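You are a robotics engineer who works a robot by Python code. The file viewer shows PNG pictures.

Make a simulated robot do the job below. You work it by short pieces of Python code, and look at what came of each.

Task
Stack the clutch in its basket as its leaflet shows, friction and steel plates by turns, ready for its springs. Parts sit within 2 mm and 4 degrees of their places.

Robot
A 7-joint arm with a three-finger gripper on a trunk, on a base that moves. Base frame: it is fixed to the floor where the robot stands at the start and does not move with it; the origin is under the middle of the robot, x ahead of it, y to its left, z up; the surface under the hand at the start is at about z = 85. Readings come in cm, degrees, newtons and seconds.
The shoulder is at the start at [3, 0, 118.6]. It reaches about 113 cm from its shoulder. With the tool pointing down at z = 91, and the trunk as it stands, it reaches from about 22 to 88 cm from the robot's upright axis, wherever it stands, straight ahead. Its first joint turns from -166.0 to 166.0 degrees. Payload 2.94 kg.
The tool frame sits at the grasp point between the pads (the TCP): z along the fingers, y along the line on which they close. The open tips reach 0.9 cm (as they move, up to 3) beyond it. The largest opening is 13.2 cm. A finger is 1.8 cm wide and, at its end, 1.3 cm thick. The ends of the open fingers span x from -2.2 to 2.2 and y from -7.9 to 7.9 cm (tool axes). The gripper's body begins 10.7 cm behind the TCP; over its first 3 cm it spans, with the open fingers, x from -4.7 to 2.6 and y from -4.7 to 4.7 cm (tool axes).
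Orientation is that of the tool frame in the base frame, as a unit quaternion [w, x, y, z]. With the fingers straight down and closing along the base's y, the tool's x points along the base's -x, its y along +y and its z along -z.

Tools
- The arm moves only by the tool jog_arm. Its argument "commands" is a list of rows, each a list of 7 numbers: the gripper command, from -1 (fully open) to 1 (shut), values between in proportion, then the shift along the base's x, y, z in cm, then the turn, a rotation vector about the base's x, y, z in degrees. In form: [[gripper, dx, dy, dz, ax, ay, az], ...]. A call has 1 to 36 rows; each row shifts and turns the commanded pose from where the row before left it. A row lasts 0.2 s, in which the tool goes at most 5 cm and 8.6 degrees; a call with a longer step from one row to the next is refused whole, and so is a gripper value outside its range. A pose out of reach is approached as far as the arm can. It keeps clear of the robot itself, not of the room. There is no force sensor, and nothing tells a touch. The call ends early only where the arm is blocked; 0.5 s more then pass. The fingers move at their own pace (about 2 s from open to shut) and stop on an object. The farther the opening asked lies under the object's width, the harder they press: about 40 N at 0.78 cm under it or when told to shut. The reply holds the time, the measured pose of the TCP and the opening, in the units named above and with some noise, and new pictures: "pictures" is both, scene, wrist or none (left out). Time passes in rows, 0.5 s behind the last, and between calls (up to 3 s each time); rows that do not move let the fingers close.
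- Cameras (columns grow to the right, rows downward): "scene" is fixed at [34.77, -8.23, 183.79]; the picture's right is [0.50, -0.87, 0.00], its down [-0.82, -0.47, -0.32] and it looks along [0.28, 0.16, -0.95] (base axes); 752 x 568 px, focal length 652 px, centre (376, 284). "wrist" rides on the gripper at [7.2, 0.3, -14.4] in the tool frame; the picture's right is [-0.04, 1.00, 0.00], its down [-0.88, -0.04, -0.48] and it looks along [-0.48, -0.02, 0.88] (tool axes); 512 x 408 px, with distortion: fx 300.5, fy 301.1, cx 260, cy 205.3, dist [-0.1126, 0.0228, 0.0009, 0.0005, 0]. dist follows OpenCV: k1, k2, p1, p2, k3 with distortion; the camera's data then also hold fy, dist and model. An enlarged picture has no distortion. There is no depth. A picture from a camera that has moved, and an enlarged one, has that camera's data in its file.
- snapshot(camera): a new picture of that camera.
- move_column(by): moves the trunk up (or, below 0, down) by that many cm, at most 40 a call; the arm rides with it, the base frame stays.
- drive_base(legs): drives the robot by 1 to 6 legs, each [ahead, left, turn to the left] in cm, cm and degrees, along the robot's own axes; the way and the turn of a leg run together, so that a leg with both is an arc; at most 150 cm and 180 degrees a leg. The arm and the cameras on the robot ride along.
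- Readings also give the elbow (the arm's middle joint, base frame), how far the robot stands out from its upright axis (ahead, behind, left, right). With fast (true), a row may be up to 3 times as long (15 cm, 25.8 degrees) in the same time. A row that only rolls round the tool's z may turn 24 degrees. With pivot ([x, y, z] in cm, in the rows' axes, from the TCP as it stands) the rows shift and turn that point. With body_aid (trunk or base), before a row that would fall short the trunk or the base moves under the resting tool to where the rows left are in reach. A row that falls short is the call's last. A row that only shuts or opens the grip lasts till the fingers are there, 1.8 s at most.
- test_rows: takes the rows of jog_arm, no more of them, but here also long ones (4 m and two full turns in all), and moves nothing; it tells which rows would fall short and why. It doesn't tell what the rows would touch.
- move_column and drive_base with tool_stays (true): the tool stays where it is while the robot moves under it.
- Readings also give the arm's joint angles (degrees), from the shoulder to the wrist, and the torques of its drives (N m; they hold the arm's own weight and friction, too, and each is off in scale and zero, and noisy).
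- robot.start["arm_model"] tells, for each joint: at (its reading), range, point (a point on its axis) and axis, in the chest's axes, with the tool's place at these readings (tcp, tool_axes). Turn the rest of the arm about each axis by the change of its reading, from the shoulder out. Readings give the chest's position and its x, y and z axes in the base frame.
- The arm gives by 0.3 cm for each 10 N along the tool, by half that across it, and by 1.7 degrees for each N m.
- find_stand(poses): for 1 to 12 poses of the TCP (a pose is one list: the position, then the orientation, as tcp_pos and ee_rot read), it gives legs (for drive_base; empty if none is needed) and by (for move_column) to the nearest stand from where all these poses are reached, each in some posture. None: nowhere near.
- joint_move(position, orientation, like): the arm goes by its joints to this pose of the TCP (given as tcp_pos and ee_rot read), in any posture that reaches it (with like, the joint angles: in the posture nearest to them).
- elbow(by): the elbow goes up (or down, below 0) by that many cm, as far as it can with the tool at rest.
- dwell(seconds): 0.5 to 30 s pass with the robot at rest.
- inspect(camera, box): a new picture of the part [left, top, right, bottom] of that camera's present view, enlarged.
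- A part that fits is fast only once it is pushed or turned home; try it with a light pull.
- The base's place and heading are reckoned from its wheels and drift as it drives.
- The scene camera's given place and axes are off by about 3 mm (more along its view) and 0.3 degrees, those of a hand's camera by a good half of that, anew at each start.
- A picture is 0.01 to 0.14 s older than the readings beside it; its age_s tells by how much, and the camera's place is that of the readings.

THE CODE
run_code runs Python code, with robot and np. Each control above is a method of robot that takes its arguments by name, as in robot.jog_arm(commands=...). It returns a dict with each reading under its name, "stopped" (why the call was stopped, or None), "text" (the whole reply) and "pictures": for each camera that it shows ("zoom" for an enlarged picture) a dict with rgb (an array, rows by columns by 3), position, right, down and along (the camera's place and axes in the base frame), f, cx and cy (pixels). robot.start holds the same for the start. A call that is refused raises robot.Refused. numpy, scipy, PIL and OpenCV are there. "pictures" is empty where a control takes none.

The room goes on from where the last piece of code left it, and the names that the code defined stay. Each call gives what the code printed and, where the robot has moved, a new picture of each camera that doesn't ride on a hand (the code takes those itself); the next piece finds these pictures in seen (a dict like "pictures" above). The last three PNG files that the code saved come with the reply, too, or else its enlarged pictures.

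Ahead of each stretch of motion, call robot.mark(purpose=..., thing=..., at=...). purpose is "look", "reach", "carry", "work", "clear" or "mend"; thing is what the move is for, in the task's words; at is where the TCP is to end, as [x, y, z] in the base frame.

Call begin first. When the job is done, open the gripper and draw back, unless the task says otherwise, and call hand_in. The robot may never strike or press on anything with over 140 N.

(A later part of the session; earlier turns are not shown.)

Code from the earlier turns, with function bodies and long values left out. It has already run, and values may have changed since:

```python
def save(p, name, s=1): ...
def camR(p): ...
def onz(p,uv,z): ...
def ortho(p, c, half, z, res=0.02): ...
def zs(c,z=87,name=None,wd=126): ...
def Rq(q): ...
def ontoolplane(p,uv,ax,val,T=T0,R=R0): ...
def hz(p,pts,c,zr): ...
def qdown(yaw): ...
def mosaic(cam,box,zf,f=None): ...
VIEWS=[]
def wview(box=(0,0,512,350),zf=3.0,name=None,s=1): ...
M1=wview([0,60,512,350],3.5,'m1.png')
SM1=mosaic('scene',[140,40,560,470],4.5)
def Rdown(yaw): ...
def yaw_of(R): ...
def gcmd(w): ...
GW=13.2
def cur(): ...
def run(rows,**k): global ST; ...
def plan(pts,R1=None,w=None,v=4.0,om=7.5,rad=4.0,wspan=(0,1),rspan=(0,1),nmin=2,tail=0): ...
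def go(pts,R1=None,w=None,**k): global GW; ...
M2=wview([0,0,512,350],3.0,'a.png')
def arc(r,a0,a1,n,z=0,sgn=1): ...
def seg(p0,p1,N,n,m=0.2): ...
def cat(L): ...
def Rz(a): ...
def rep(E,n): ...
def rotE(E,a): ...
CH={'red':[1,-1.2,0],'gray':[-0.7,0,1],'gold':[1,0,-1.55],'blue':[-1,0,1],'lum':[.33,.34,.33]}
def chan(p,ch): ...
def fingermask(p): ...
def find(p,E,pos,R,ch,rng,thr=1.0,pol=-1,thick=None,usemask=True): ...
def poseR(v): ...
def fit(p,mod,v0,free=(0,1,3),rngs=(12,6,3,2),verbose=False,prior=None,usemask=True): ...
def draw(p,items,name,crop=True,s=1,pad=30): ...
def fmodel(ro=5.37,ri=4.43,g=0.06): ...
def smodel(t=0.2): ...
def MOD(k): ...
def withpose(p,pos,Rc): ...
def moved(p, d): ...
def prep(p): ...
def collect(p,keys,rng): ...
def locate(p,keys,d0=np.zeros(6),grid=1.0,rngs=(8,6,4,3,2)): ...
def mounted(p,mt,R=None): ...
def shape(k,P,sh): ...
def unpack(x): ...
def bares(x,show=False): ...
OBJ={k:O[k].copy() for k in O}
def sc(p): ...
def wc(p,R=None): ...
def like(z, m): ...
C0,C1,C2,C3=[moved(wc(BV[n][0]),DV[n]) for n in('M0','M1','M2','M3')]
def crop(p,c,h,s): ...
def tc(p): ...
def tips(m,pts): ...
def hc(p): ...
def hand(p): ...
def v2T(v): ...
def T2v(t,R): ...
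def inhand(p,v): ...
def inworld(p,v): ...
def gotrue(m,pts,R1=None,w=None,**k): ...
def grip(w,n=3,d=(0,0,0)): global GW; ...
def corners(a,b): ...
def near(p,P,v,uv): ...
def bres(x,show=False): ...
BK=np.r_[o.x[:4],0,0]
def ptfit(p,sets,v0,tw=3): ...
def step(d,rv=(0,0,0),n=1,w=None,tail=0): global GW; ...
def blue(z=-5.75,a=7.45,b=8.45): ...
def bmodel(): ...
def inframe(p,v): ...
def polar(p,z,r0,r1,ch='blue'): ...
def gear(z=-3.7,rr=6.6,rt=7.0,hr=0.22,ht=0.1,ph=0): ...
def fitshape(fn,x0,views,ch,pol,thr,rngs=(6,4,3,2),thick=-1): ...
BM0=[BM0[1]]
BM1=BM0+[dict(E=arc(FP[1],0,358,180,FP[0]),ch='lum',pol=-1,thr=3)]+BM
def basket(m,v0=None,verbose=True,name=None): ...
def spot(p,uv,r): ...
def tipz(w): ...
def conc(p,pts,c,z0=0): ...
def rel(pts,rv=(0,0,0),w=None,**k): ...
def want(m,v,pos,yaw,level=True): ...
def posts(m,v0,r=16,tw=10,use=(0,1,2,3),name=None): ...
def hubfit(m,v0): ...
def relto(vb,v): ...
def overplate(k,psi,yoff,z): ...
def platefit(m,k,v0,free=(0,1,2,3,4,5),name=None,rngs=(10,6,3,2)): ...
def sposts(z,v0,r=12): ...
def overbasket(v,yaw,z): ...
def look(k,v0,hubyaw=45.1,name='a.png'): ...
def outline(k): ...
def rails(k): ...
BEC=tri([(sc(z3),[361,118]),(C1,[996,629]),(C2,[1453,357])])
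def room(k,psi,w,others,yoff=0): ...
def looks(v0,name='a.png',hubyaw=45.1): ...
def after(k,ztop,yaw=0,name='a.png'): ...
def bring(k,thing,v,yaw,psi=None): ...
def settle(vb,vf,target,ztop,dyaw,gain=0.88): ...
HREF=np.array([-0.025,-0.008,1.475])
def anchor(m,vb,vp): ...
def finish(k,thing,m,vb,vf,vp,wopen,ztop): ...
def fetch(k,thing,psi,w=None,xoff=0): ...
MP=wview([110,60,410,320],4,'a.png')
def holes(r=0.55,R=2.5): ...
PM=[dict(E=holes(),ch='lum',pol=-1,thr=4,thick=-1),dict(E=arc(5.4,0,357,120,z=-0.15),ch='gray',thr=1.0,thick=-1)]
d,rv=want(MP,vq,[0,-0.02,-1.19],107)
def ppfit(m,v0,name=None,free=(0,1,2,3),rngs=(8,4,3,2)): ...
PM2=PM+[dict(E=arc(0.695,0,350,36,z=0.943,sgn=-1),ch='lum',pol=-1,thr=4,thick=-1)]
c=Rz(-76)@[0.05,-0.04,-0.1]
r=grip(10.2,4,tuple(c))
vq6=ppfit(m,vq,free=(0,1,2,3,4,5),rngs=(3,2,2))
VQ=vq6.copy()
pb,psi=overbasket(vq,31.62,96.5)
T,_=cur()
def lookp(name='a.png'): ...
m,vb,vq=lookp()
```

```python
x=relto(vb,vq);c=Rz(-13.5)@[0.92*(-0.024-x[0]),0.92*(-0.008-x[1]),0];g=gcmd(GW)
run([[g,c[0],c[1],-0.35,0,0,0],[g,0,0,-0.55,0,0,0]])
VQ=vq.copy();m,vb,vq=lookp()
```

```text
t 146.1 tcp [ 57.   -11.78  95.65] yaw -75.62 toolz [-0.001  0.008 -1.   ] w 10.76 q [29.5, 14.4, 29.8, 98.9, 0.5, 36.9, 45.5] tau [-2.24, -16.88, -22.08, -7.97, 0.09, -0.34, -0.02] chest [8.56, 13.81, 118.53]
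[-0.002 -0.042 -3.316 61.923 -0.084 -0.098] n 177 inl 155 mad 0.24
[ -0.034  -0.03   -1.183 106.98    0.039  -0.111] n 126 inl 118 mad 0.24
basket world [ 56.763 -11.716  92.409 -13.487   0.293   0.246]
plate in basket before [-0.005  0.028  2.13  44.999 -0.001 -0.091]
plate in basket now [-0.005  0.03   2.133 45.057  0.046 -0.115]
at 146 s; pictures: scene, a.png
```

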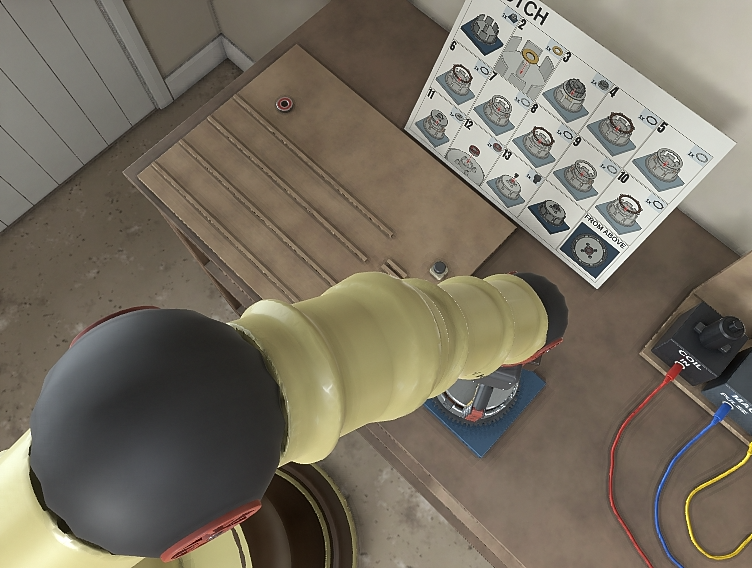

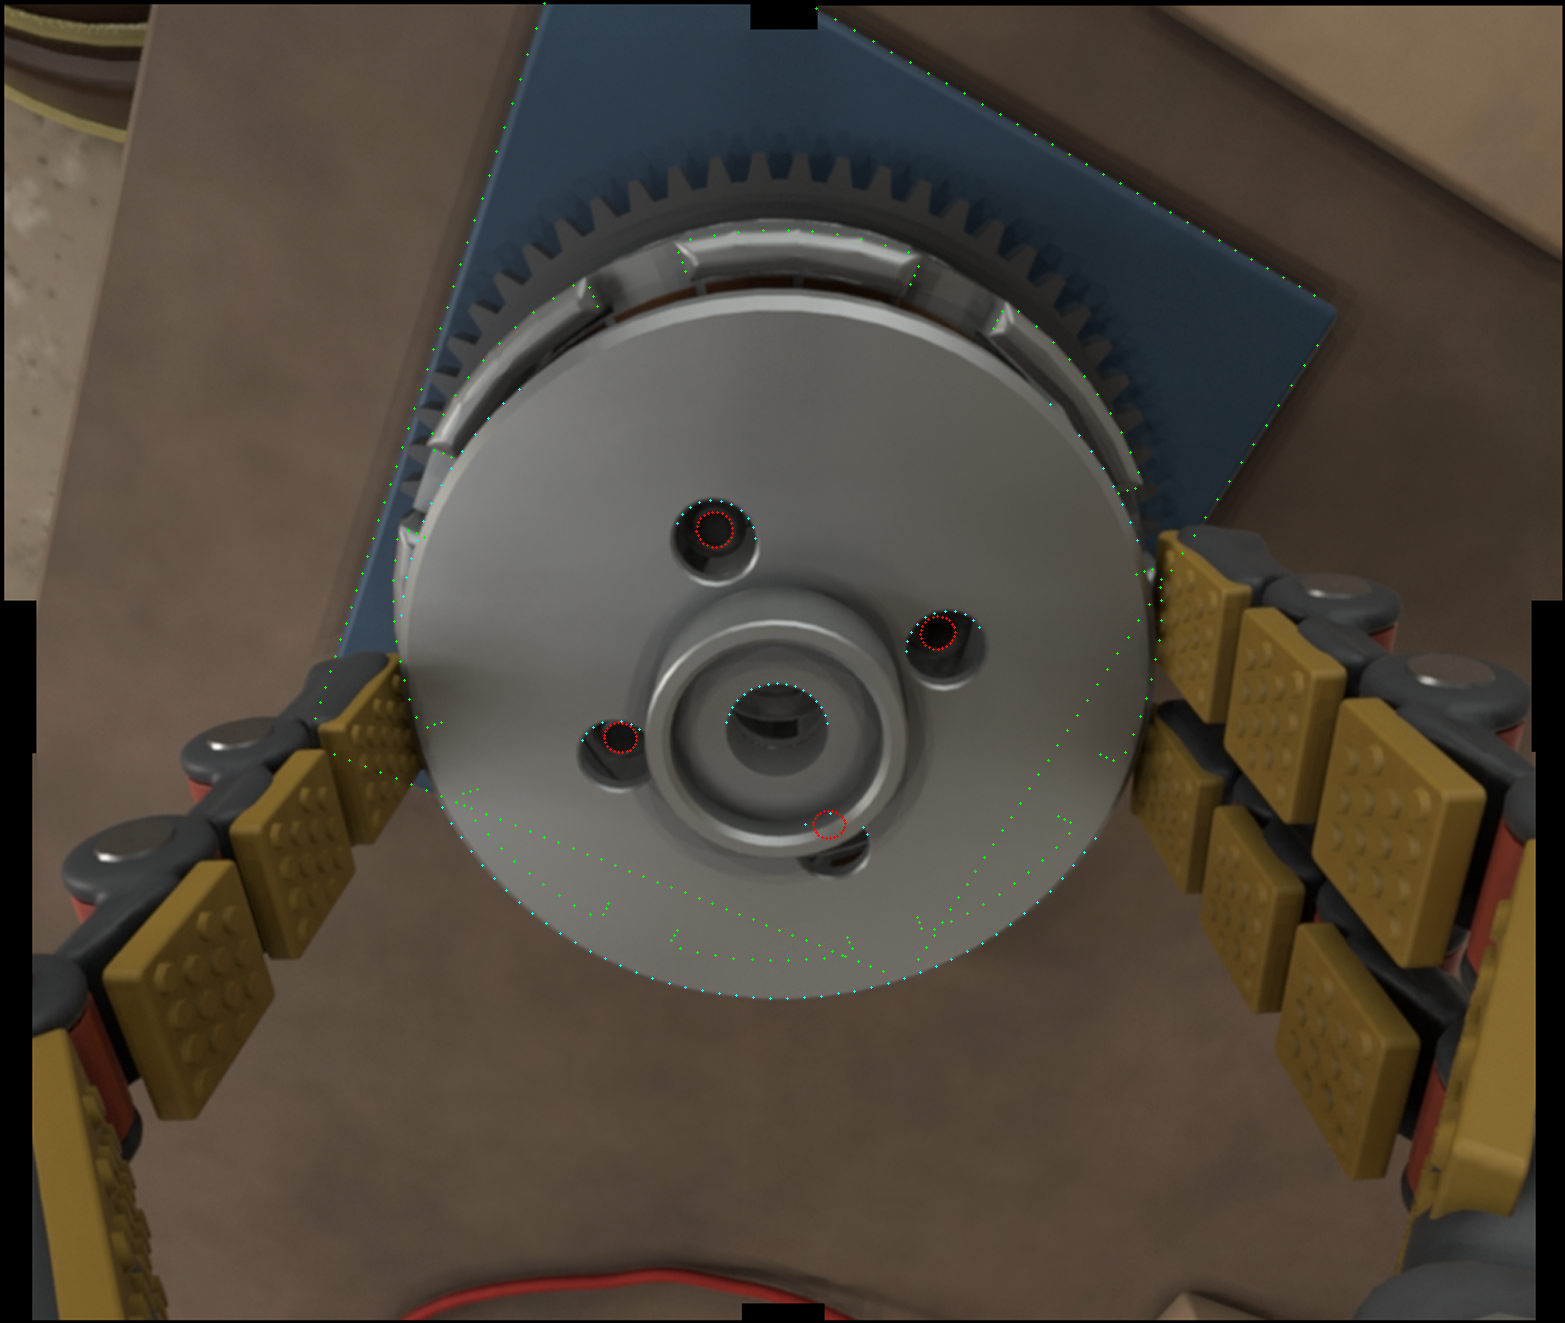

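```python
c=Rz(-13.5)@[-0.015,-0.03,0]
run([[g,c[0],c[1],-0.4,0,0,0],[g,0,0,-0.5,0,0,0],[g,0,0,-0.4,0,0,0]])
VQ=vq.copy();m,vb,vq=lookp()
```

```text
t 147.2 tcp [ 56.99 -11.69  94.51] yaw -75.62 toolz [ 0.001  0.007 -1.   ] w 10.76 q [29.5, 15.4, 30.5, 98.7, 0.6, 35.5, 45.4] tau [-0.77, -16.9, -22.36, -7.61, 0.17, -0.5, 0.03] chest [8.54, 13.82, 118.54]
[ 0.006 -0.059 -2.048 61.908 -0.211 -0.087] n 208 inl 186 mad 0.27
[ -0.046  -0.028  -1.189 107.001  -0.047  -0.344] n 124 inl 110 mad 0.48
basket world [ 56.887 -11.746  92.247 -13.523   0.241   0.142]
plate in basket before [ 0.004  0.047  0.865 45.072  0.097 -0.232]
plate in basket now [ 0.001  0.058  0.859 45.092 -0.149 -0.266]
at 147 s; pictures: scene, a.png
```

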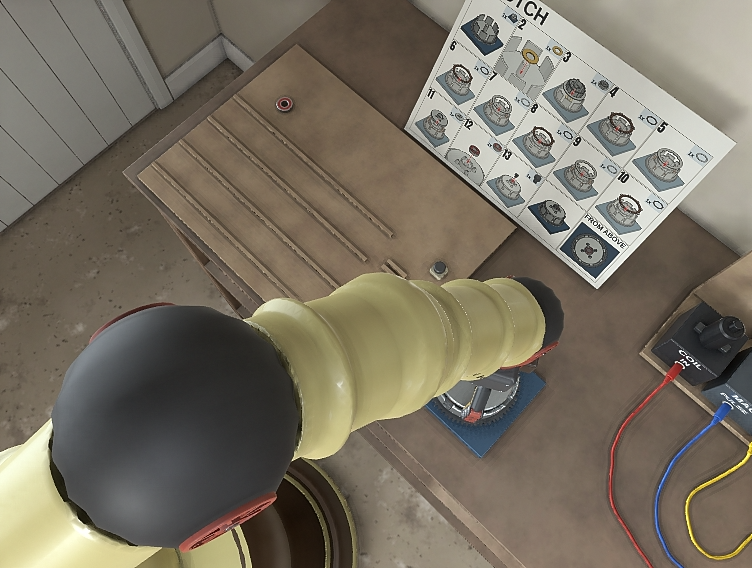

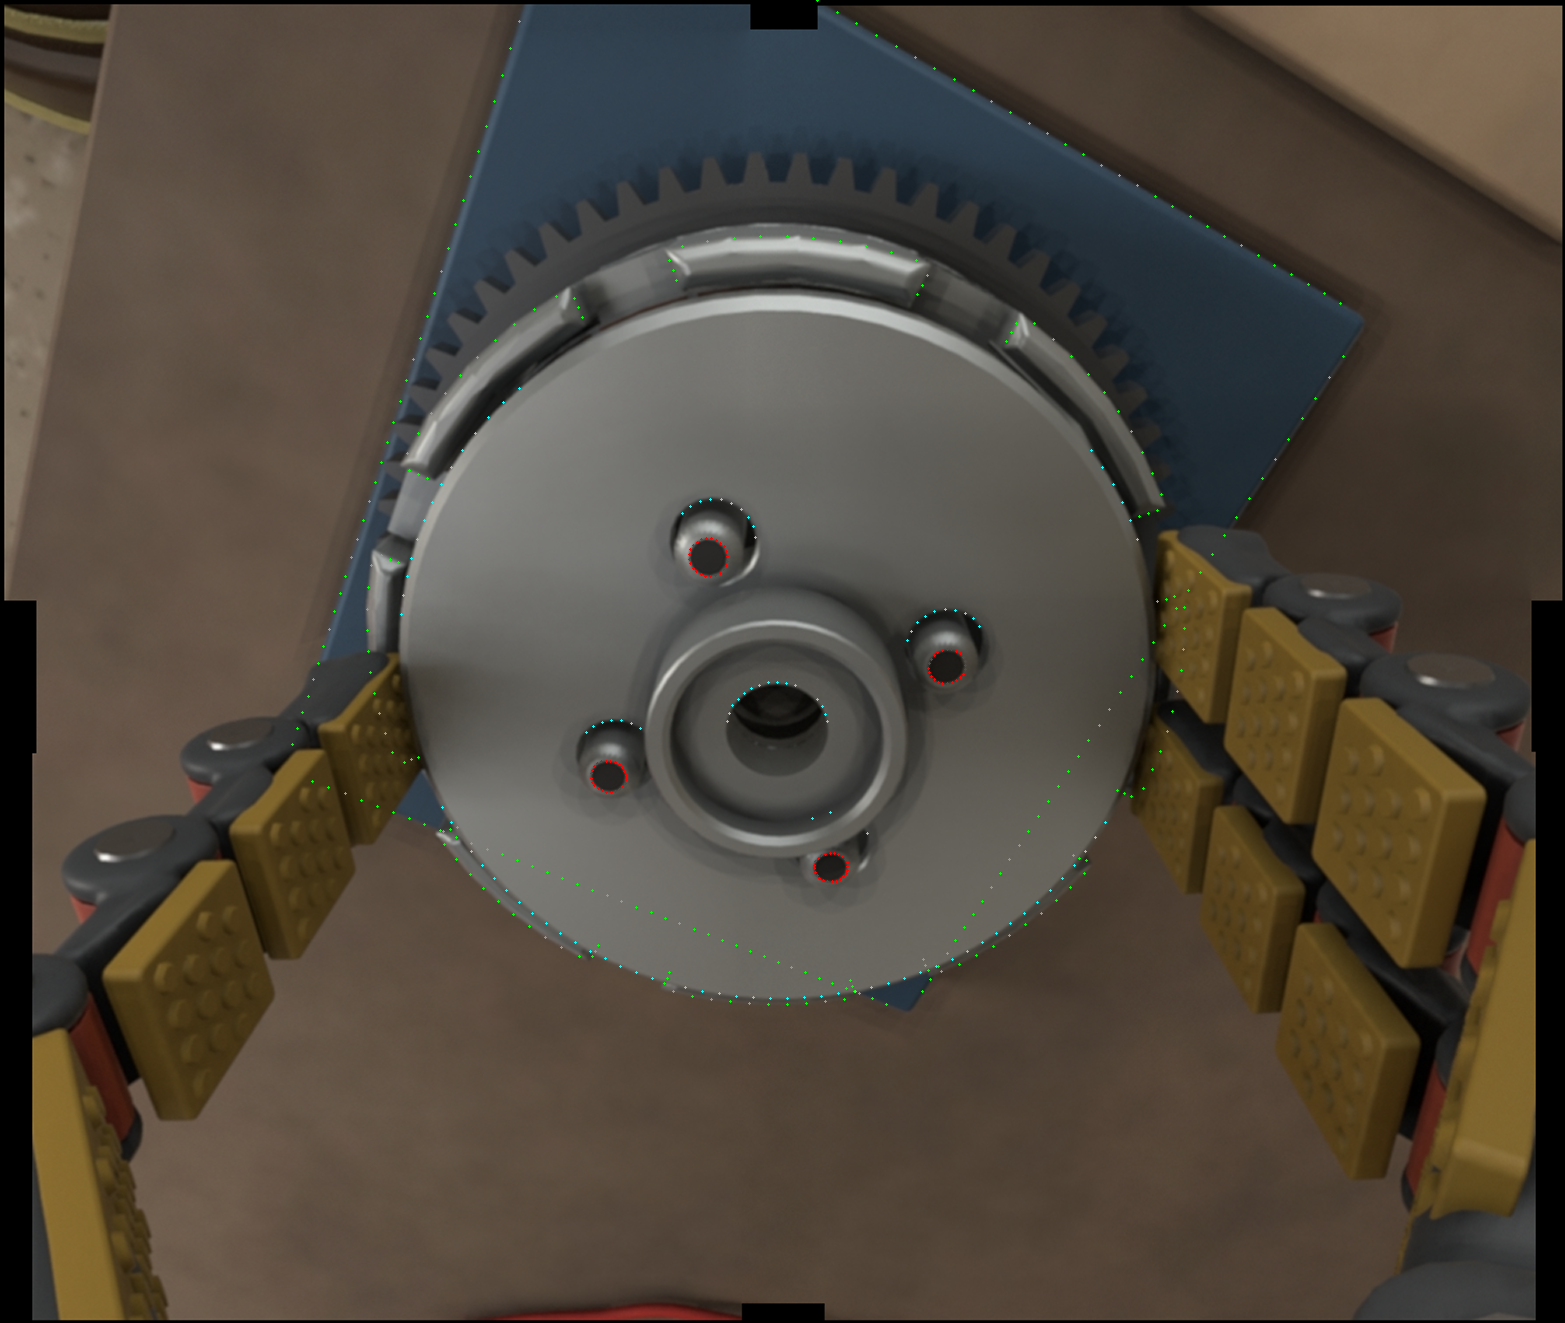

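```python
robot.mark(purpose='clear',thing='pressure plate',at=list(map(float,cur()[0])))
grip(11.3,3)
MQ=wview([100,40,420,320],3.3);vb=basket(MQ);t,R=v2T(vb)
md=[dict(E=holes(),ch='lum',pol=0,thr=2,thick=-1),dict(E=arc(5.4,0,357,120,z=-0.15),ch='lum',pol=0,thr=1.0,thick=-1),dict(PM2[2],pol=0,thr=2),dict(E=arc(1.74,0,355,72,z=1.41),ch='lum',pol=0,thr=1.5,thick=-1)]
for z0 in (0.3,0.45,0.6):
    v,E=fit(hc(MQ),md,T2v(t+R@[0,0,z0],R@Rz(45.1)),free=(0,1,2,3,4,5),rngs=(5,3,2,2),verbose=True,prior=np.r_[0,0,0,0,1,1]);print('in basket',relto(vb,v))
draw(hc(MQ),[(E[0],v,(0,255,255))],'a.png',s=1.4,crop=False)
```

```text
t 148.6 tcp [ 57.01 -11.74  94.33] yaw -75.62 toolz [-0.001  0.008 -1.   ] w 11.27 q [29.5, 15.4, 30.5, 98.6, 0.7, 35.5, 45.4] tau [-1.49, -16.24, -21.75, -7.75, 0.18, -0.22, -0.04] chest [8.53, 13.82, 118.53]
[ 0.033 -0.03  -1.992 61.868 -0.129 -0.1  ] n 219 inl 194 mad 0.31
[  0.026  -0.019  -1.547 107.16   -0.163  -0.554] n 197 inl 187 mad 0.51
in basket [ 0.006  0.01   0.444 45.292 -0.416 -0.185]
[  0.026  -0.019  -1.547 107.159  -0.154  -0.552] n 197 inl 186 mad 0.52
in basket [ 0.006  0.011  0.445 45.291 -0.41  -0.192]
[  0.026  -0.019  -1.547 107.161  -0.158  -0.553] n 197 inl 187 mad 0.52
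in basket [ 0.006  0.011  0.444 45.292 -0.413 -0.188]
at 149 s; pictures: scene, a.png
```

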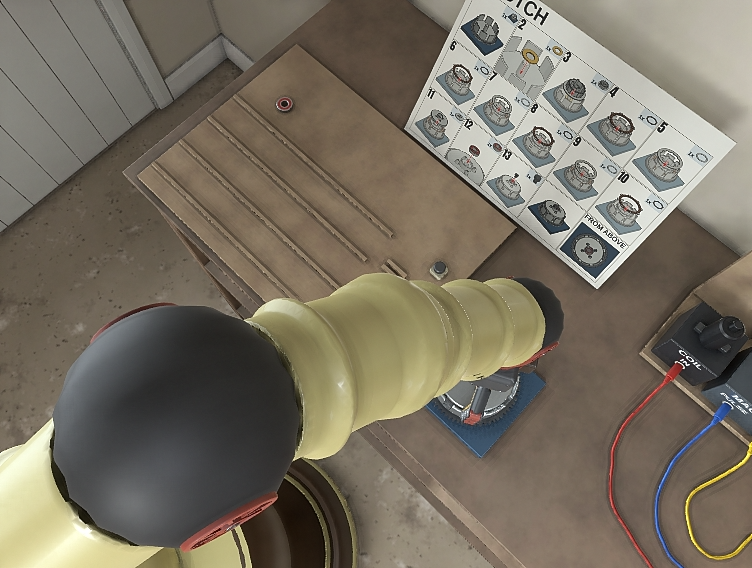

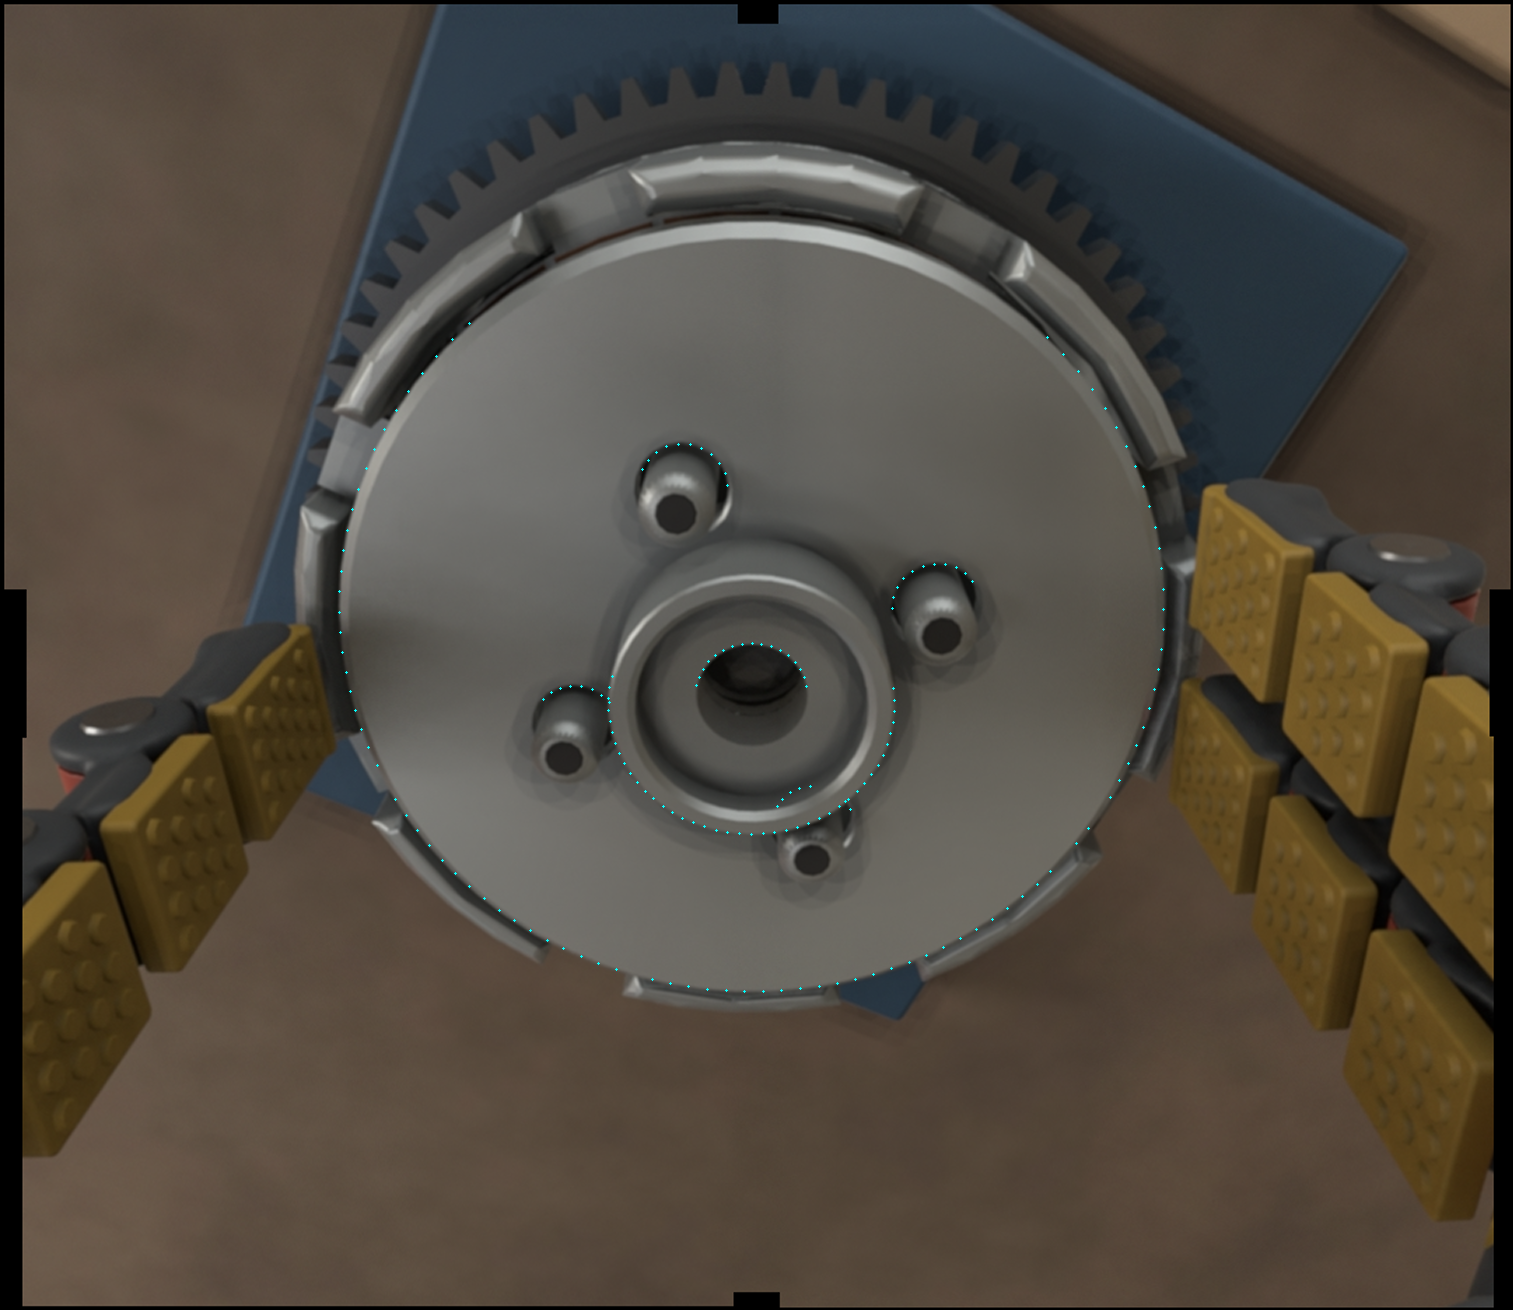

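```python
p1=np.r_[BEC[0][:2],92.2]
robot.mark(purpose='reach',thing='bearing',at=[p1[0],p1[1],89.0])
T,_=cur();u=(p1-T)*[1,1,0];u/=np.linalg.norm(u)
go([[T[0],T[1],98.0],[p1[0]-3*u[0],p1[1]-3*u[1],96.5],p1],Rdown(-76),w=3.9,wspan=(0.25,1),rad=3)
MB=wview([200,130,320,250],5.5,'a.png',1.3)
Z=zs([57,-11.7],92,'b.png',126);HY=sposts(Z,np.r_[BK[:2],BK[2]+1.54,31.5,0,0])
```

```text
t 153.5 tcp [83.46 38.49 92.26] yaw -75.78 toolz [ 0.002 -0.001 -1.   ] w 3.89 q [-18.9, 48.7, 16.4, 58.2, -0.2, 56.3, 94.6] tau [-2.64, -25.91, -26.6, -10.36, 0.06, -0.44, 0.01] chest [8.84, 14.27, 118.5]
scene posts [ 56.893 -11.723  31.629] 0.18
at 154 s; pictures: scene, a.png, b.png
```

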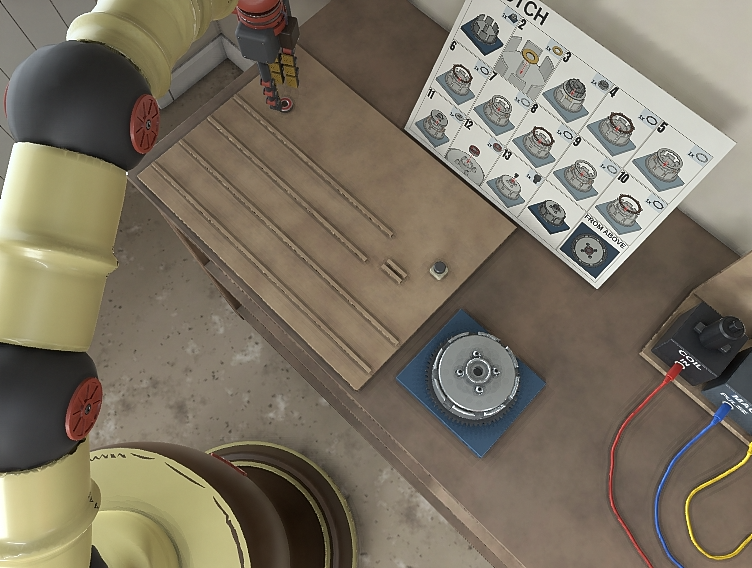

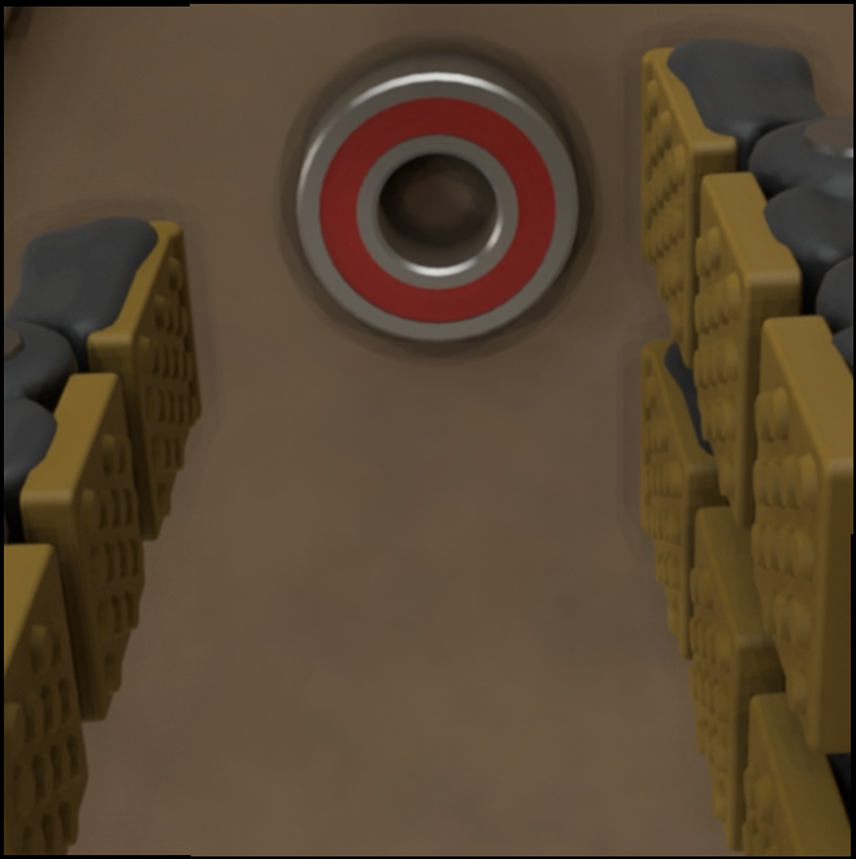

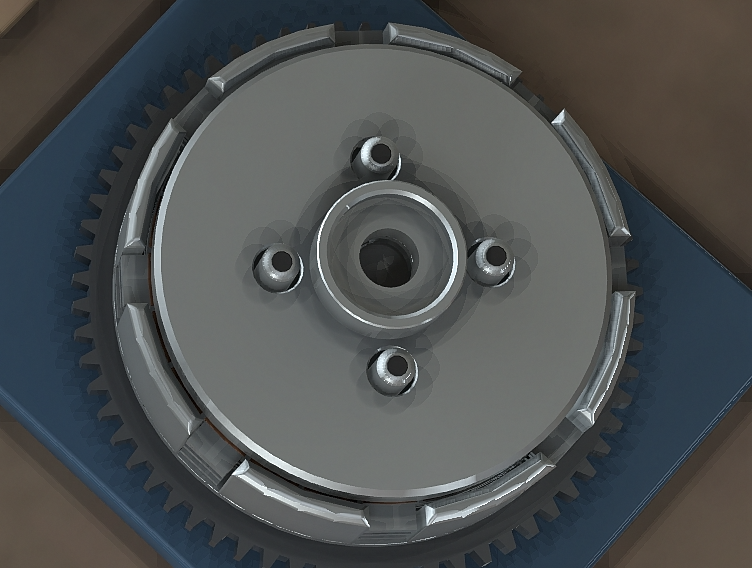

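```python
CH['seal']=[1,-1.8,0]
def seal(x,y,z,ro,ri):
    P,T_,N=cat([arc(ro,0,352,45),arc(ri,0,350,36,sgn=-1)]);return P+[x,y,z],T_,N
S3v=[v for v in VIEWS if abs(v['T'][0]-76.43)<0.02 and abs(v['T'][2]-88.38)<0.02][0]
v3=platefit(S3v,'S3',np.r_[0.016,-0.012,-1.353,76.882,-0.249,-0.155])
q=inframe(hc(S3v),v3);t,R=v2T(OBJ['S3']);CS3=withpose(q,t+R@q['position'],camR(q)@R.T)
for p in (SM1,M1,M2,S3v): prep(p)
vw_=[sc(SM1),like(M1,C1),like(M2,C2),like(S3v,CS3)]
BE=fitshape(seal,[83.51,38.5,86.65,1.15,0.8],vw_,'seal',-1,2,thick=None)
def bearing(): return [dict(E=seal(0,0,0,BE[3],BE[4]),ch='seal',thr=2)]
BEM=bearing()
vbe,E=fit(hc(MB),BEM,inhand(MB,np.r_[BE[:3],0,0,0]),free=(0,1,2),rngs=(20,10,4,2),verbose=True,usemask=False);print(inworld(MB,vbe))
Q=inframe(hc(MB),vbe);k=1/1.3
print('outer',np.linalg.norm(onz(Q,np.array([[297,205],[578,205],[438,341]])*k,-0.06)[:,:2],axis=1),'bore',np.linalg.norm(onz(Q,np.array([[378,208],[497,208],[438,153]])*k,-0.06)[:,:2],axis=1))
tips(MB,np.array([(181,222),(202,413),(642,50),(641,255),(642,345),(640,525)])*k)
save(np.hstack([ortho(vw_[0],BE[:2],2.5,BE[2],0.008),ortho(vw_[3],BE[:2],2.5,BE[2],0.008)]),'a.png')
```

```text
[ 0.016 -0.012 -1.354 76.881 -0.25  -0.155] n 263 inl 259 mad 0.26
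[83.474 38.43  86.721  1.161  0.805] [81, 81, 81, 58] mad 0.14
[ 0.163  0.155 -5.45  75.685  0.001  0.169] n 81 inl 81 mad 0.28
[83.564 38.383 86.911  0.     0.     0.   ]
outer [1.383 1.39  1.394] bore [0.584 0.591 0.588]
w 3.89 dz from opening 17.07397143786689 tip z 2.621039396550099 x [ 0.853 -0.929  2.156  0.388 -0.444 -2.221] y [-1.981 -1.971  1.911  1.91   1.922  1.911]
   dz from x 16.99041046684982 tip z 2.5374784255330276 x [ 0.883 -0.89   2.18   0.42  -0.408 -2.177] y [-1.97  -1.96   1.904  1.903  1.915  1.904]
at 154 s; pictures: a.png
```

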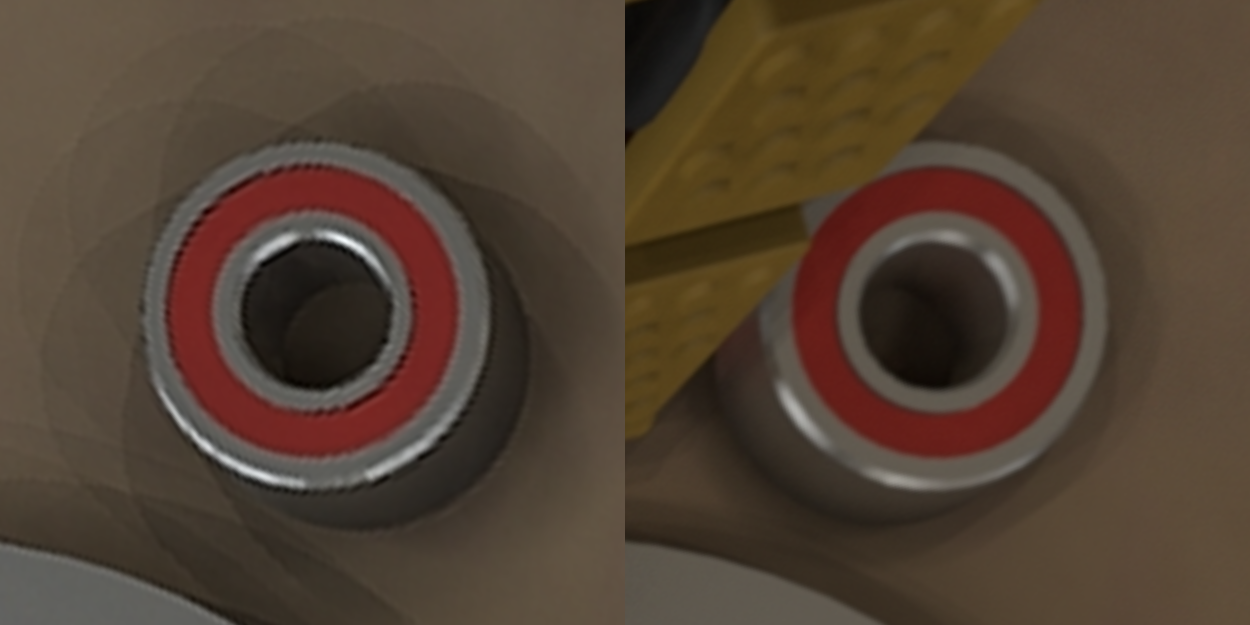

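```python
BE[3:]*=1.4/1.389;BEM=bearing()
vbe,E=fit(hc(MB),BEM,vbe,free=(0,1,2),rngs=(4,2),verbose=True,usemask=False)
d,rv=want(MB,vbe,[0,-0.03,-2.37],vbe[3]);print(d,rv)
rel([d],rv,v=1.5)
def befit(m,v0,name=None,free=(0,1,2),rngs=(16,8,4,2)):
    H=hc(m);v,E=fit(H,BEM,v0,free=free,rngs=rngs,verbose=True,usemask=False)
    if name: draw(H,[(E[0],v,(0,255,0))],name,s=1.3,crop=False)
    return v
m=wview([200,140,320,250],5.5);vbe=befit(m,np.r_[0,0,-2.37,0,0,0],'a.png')
```

```text
[ 0.219  0.153 -5.608 75.685  0.001  0.169] n 81 inl 81 mad 0.27
[ 0.235 -0.183 -3.238] [0.164 0.041 0.   ]
t 154.9 tcp [83.62 38.39 89.01] yaw -75.78 toolz [ 0.002 -0.001 -1.   ] w 3.89 q [-18.7, 51.2, 17.1, 57.1, -0.2, 54.2, 94.4] tau [-1.16, -26.61, -26.78, -10.51, -0.02, -0.41, 0.01] chest [8.86, 14.28, 118.5]
[ 0.059 -0.008 -2.326  0.     0.     0.   ] n 81 inl 81 mad 0.41
at 155 s; pictures: scene, a.png
```

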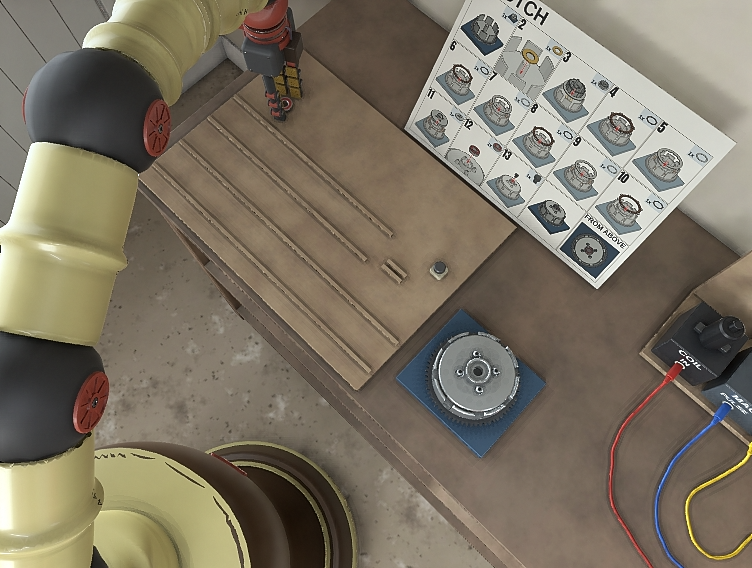

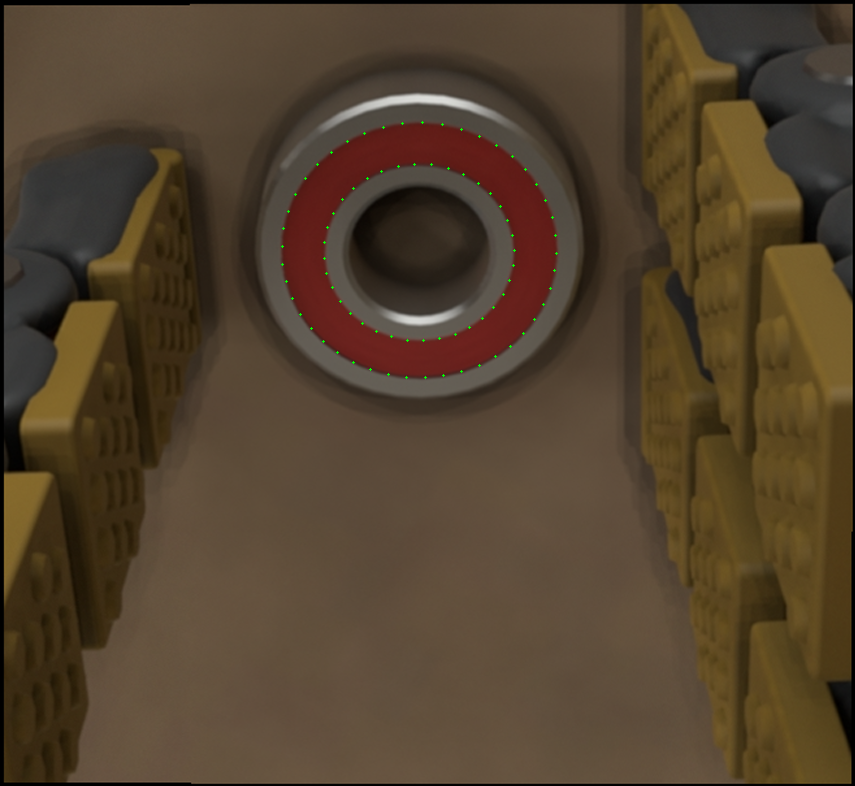

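```python
r=grip(2.3,4,(0,0,0.04))
if 2.5<r['gripper_width']<2.9:
    robot.mark(purpose='carry',thing='bearing',at=[56.95,-11.7,97.2])
    rel([[0,0,2.0]],v=1.2)
m=wview([200,140,320,250],5.5);vbe=befit(m,vbe,'a.png');vbe6=befit(m,vbe,free=(0,1,2,4,5),rngs=(2,2))
```

```text
t 156.5 tcp [83.6  38.35 89.  ] yaw -75.53 toolz [-0.003 -0.008 -1.   ] w 2.76 q [-18.7, 51.3, 17.1, 57.0, -0.3, 54.4, 94.5] tau [-1.84, -26.57, -26.86, -10.23, 0.09, -0.23, -0.03] chest [8.85, 14.28, 118.5]
t 157.6 tcp [83.73 38.38 91.06] yaw -75.71 toolz [-0.002 -0.006 -1.   ] w 2.76 q [-18.7, 50.0, 16.6, 57.4, -0.3, 55.8, 94.4] tau [-1.84, -26.43, -27.55, -10.34, 0.03, -0.25, 0.01] chest [8.85, 14.28, 118.5]
[-0.035 -0.01  -2.315  0.     0.     0.   ] n 81 inl 81 mad 0.42
[-0.045 -0.009 -2.289  0.    -0.076  0.404] n 81 inl 81 mad 0.29
at 158 s; pictures: scene, a.png
```

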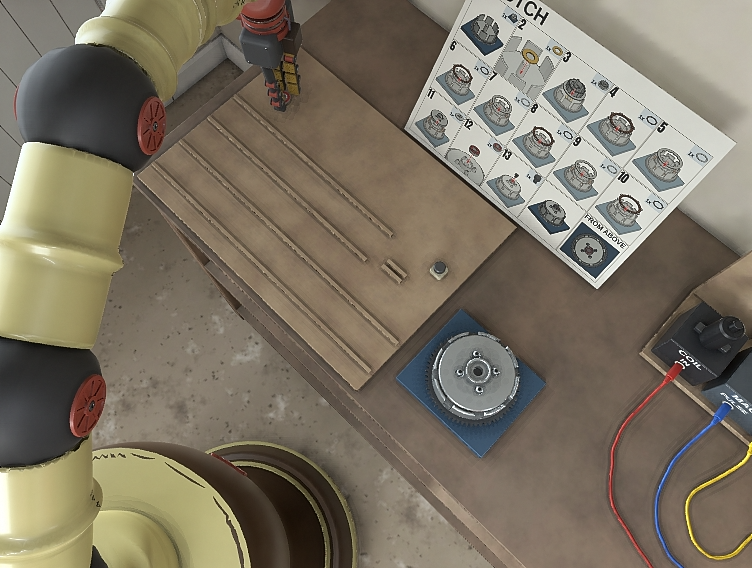

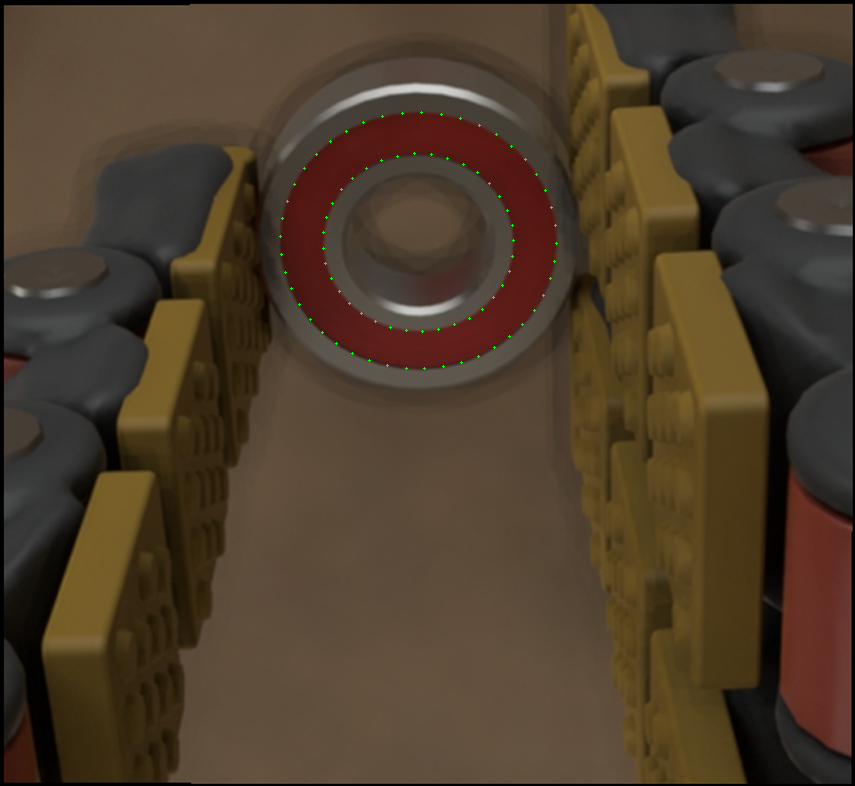

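```python
VB=vbe.copy();BW=np.array([56.84,-11.82])
pb,psi=overbasket(np.r_[vbe[:3],0],-76,97.95);T,_=cur()
go([[T[0]-1,T[1]-1,99.6],[pb[0],pb[1],99.6],pb],Rdown(-76),v=3.5,rad=4)
PM3=[dict(E=holes(),ch='lum',pol=0,thr=2,thick=-1),dict(E=arc(5.4,0,357,120,z=-0.15),ch='lum',pol=0,thr=1.0,thick=-1)]
def lookb(name='a.png',held=None):
    m=wview([90,20,430,320],3.4);vb=basket(m);H=hc(m);t,R=v2T(vb)
    vq,E=fit(H,PM3,T2v(t+R@[0.006,0.01,0.444],R@Rz(45.29)),free=(0,1,2),rngs=(3,2,2),verbose=True)
    print('basket world',inworld(m,vb));print('pp in basket',relto(vb,vq))
    z=wview([200,140,320,250],5.5)
    v=befit(z,VB,rngs=(8,4,2)) if held is None else held
    x=relto(vq,v);print('held in pp',x,'held in basket',relto(vb,v))
    draw(hc(z),[(BEM[0]['E'][0],v,(0,255,0)),(arc(1.74,0,357,120,z=1.41)[0],vq,(0,255,255)),(arc(1.41,0,357,120,z=1.36)[0],vq,(255,255,0))],name,s=1.5,crop=False)
    return m,vb,vq,v
m,vb,vq,vbe=lookb();save(m,'b.png')
```

```text
t 163.0 tcp [ 56.76 -11.97  98.01] yaw -76.03 toolz [ 0.001  0.007 -1.   ] w 2.76 q [29.8, 11.4, 30.7, 98.3, 0.6, 39.4, 45.8] tau [-1.93, -15.81, -21.98, -8.7, 0.18, -0.15, -0.07] chest [8.43, 13.88, 118.64]
[-0.081  0.193 -5.661 62.503 -0.366  0.078] n 232 inl 212 mad 0.27
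[ -0.081   0.21   -5.21  107.793  -0.366   0.078] n 64 inl 57 mad 0.33
basket world [ 56.924 -11.811  92.375 -13.576   0.315   0.189]
pp in basket [ 0.012  0.007  0.451 45.29  -0.     0.   ]
[-0.034 -0.01  -2.317  0.     0.     0.   ] n 81 inl 81 mad 0.39
held in pp [  -0.241    0.032    2.892 -107.793   -0.186   -0.324] held in basket [ -0.18   -0.141   3.343 -62.503   0.099  -0.361]
at 163 s; pictures: scene, a.png, b.png
```

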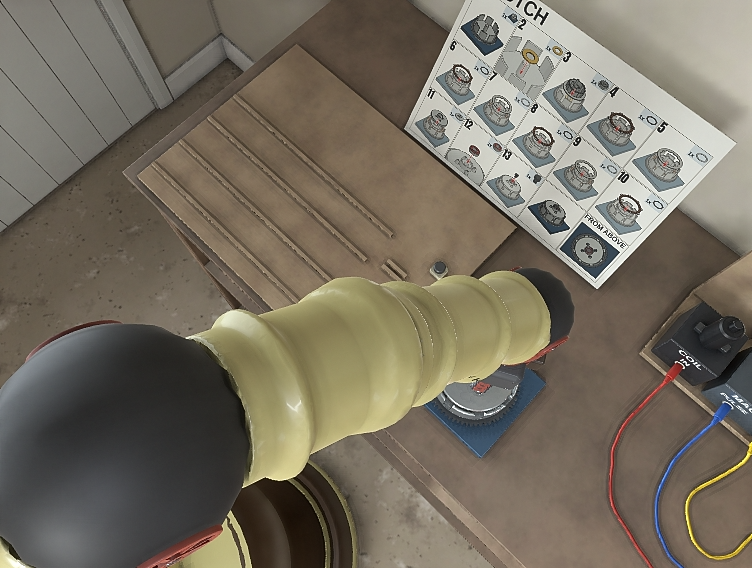

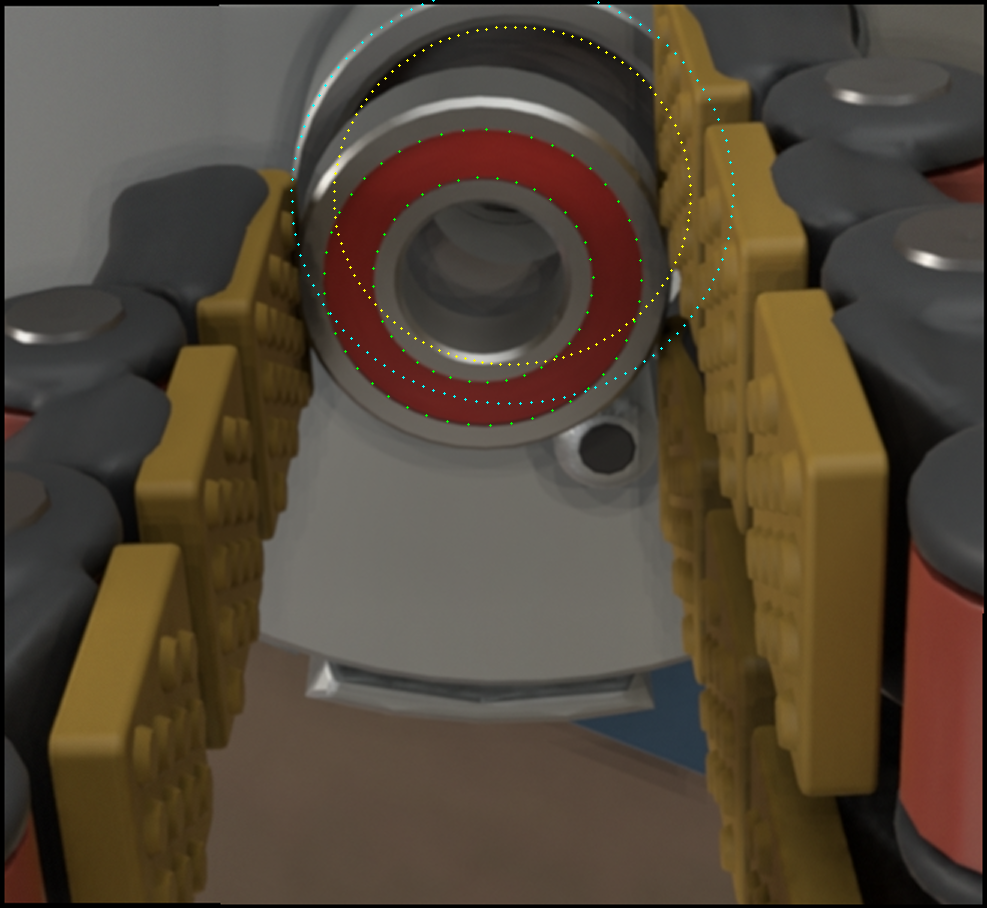

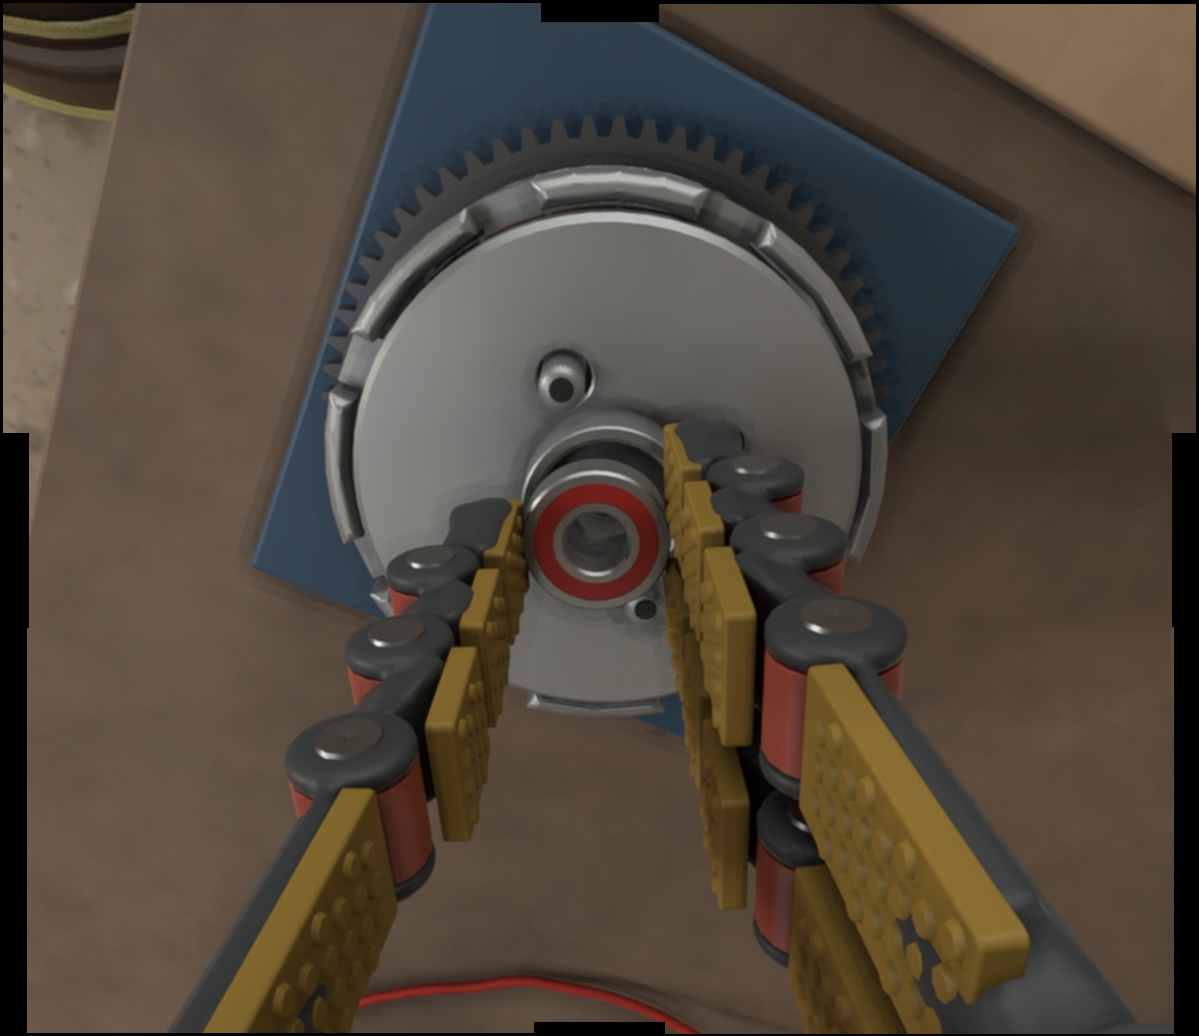

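```python
def centre(vb,vq,v,dz,gain=0.9):
    e=relto(vb,v)[:2]-relto(vb,vq)[:2];c=Rz(-13.5)@[-gain*e[0],-gain*e[1],dz];print('step',c);step(c,n=2)
centre(vb,vq,vbe,-0.42)
m,vb,vq,vbe=lookb()
```

```text
step [ 0.199  0.09  -0.42 ]
t 163.8 tcp [ 56.97 -11.9   97.56] yaw -76.03 toolz [ 0.001  0.007 -1.   ] w 2.76 q [29.6, 11.9, 30.9, 98.1, 0.7, 38.9, 45.9] tau [-1.86, -16.47, -22.28, -8.14, 0.13, -0.33, -0.02] chest [8.45, 13.87, 118.63]
[-0.043 -0.016 -5.13  62.507 -0.308  0.007] n 229 inl 203 mad 0.26
[ -0.042   0.001  -4.683 107.797  -0.308   0.007] n 60 inl 56 mad 0.27
basket world [ 56.827 -11.686  92.384 -13.627   0.34    0.159]
pp in basket [ 0.014  0.006  0.448 45.29   0.    -0.   ]
[-0.033 -0.01  -2.318  0.     0.     0.   ] n 81 inl 81 mad 0.45
held in pp [  -0.025   -0.001    2.365 -107.797   -0.101   -0.291] held in basket [ -0.004  -0.013   2.812 -62.507   0.136  -0.276]
at 164 s; pictures: scene, a.png
```

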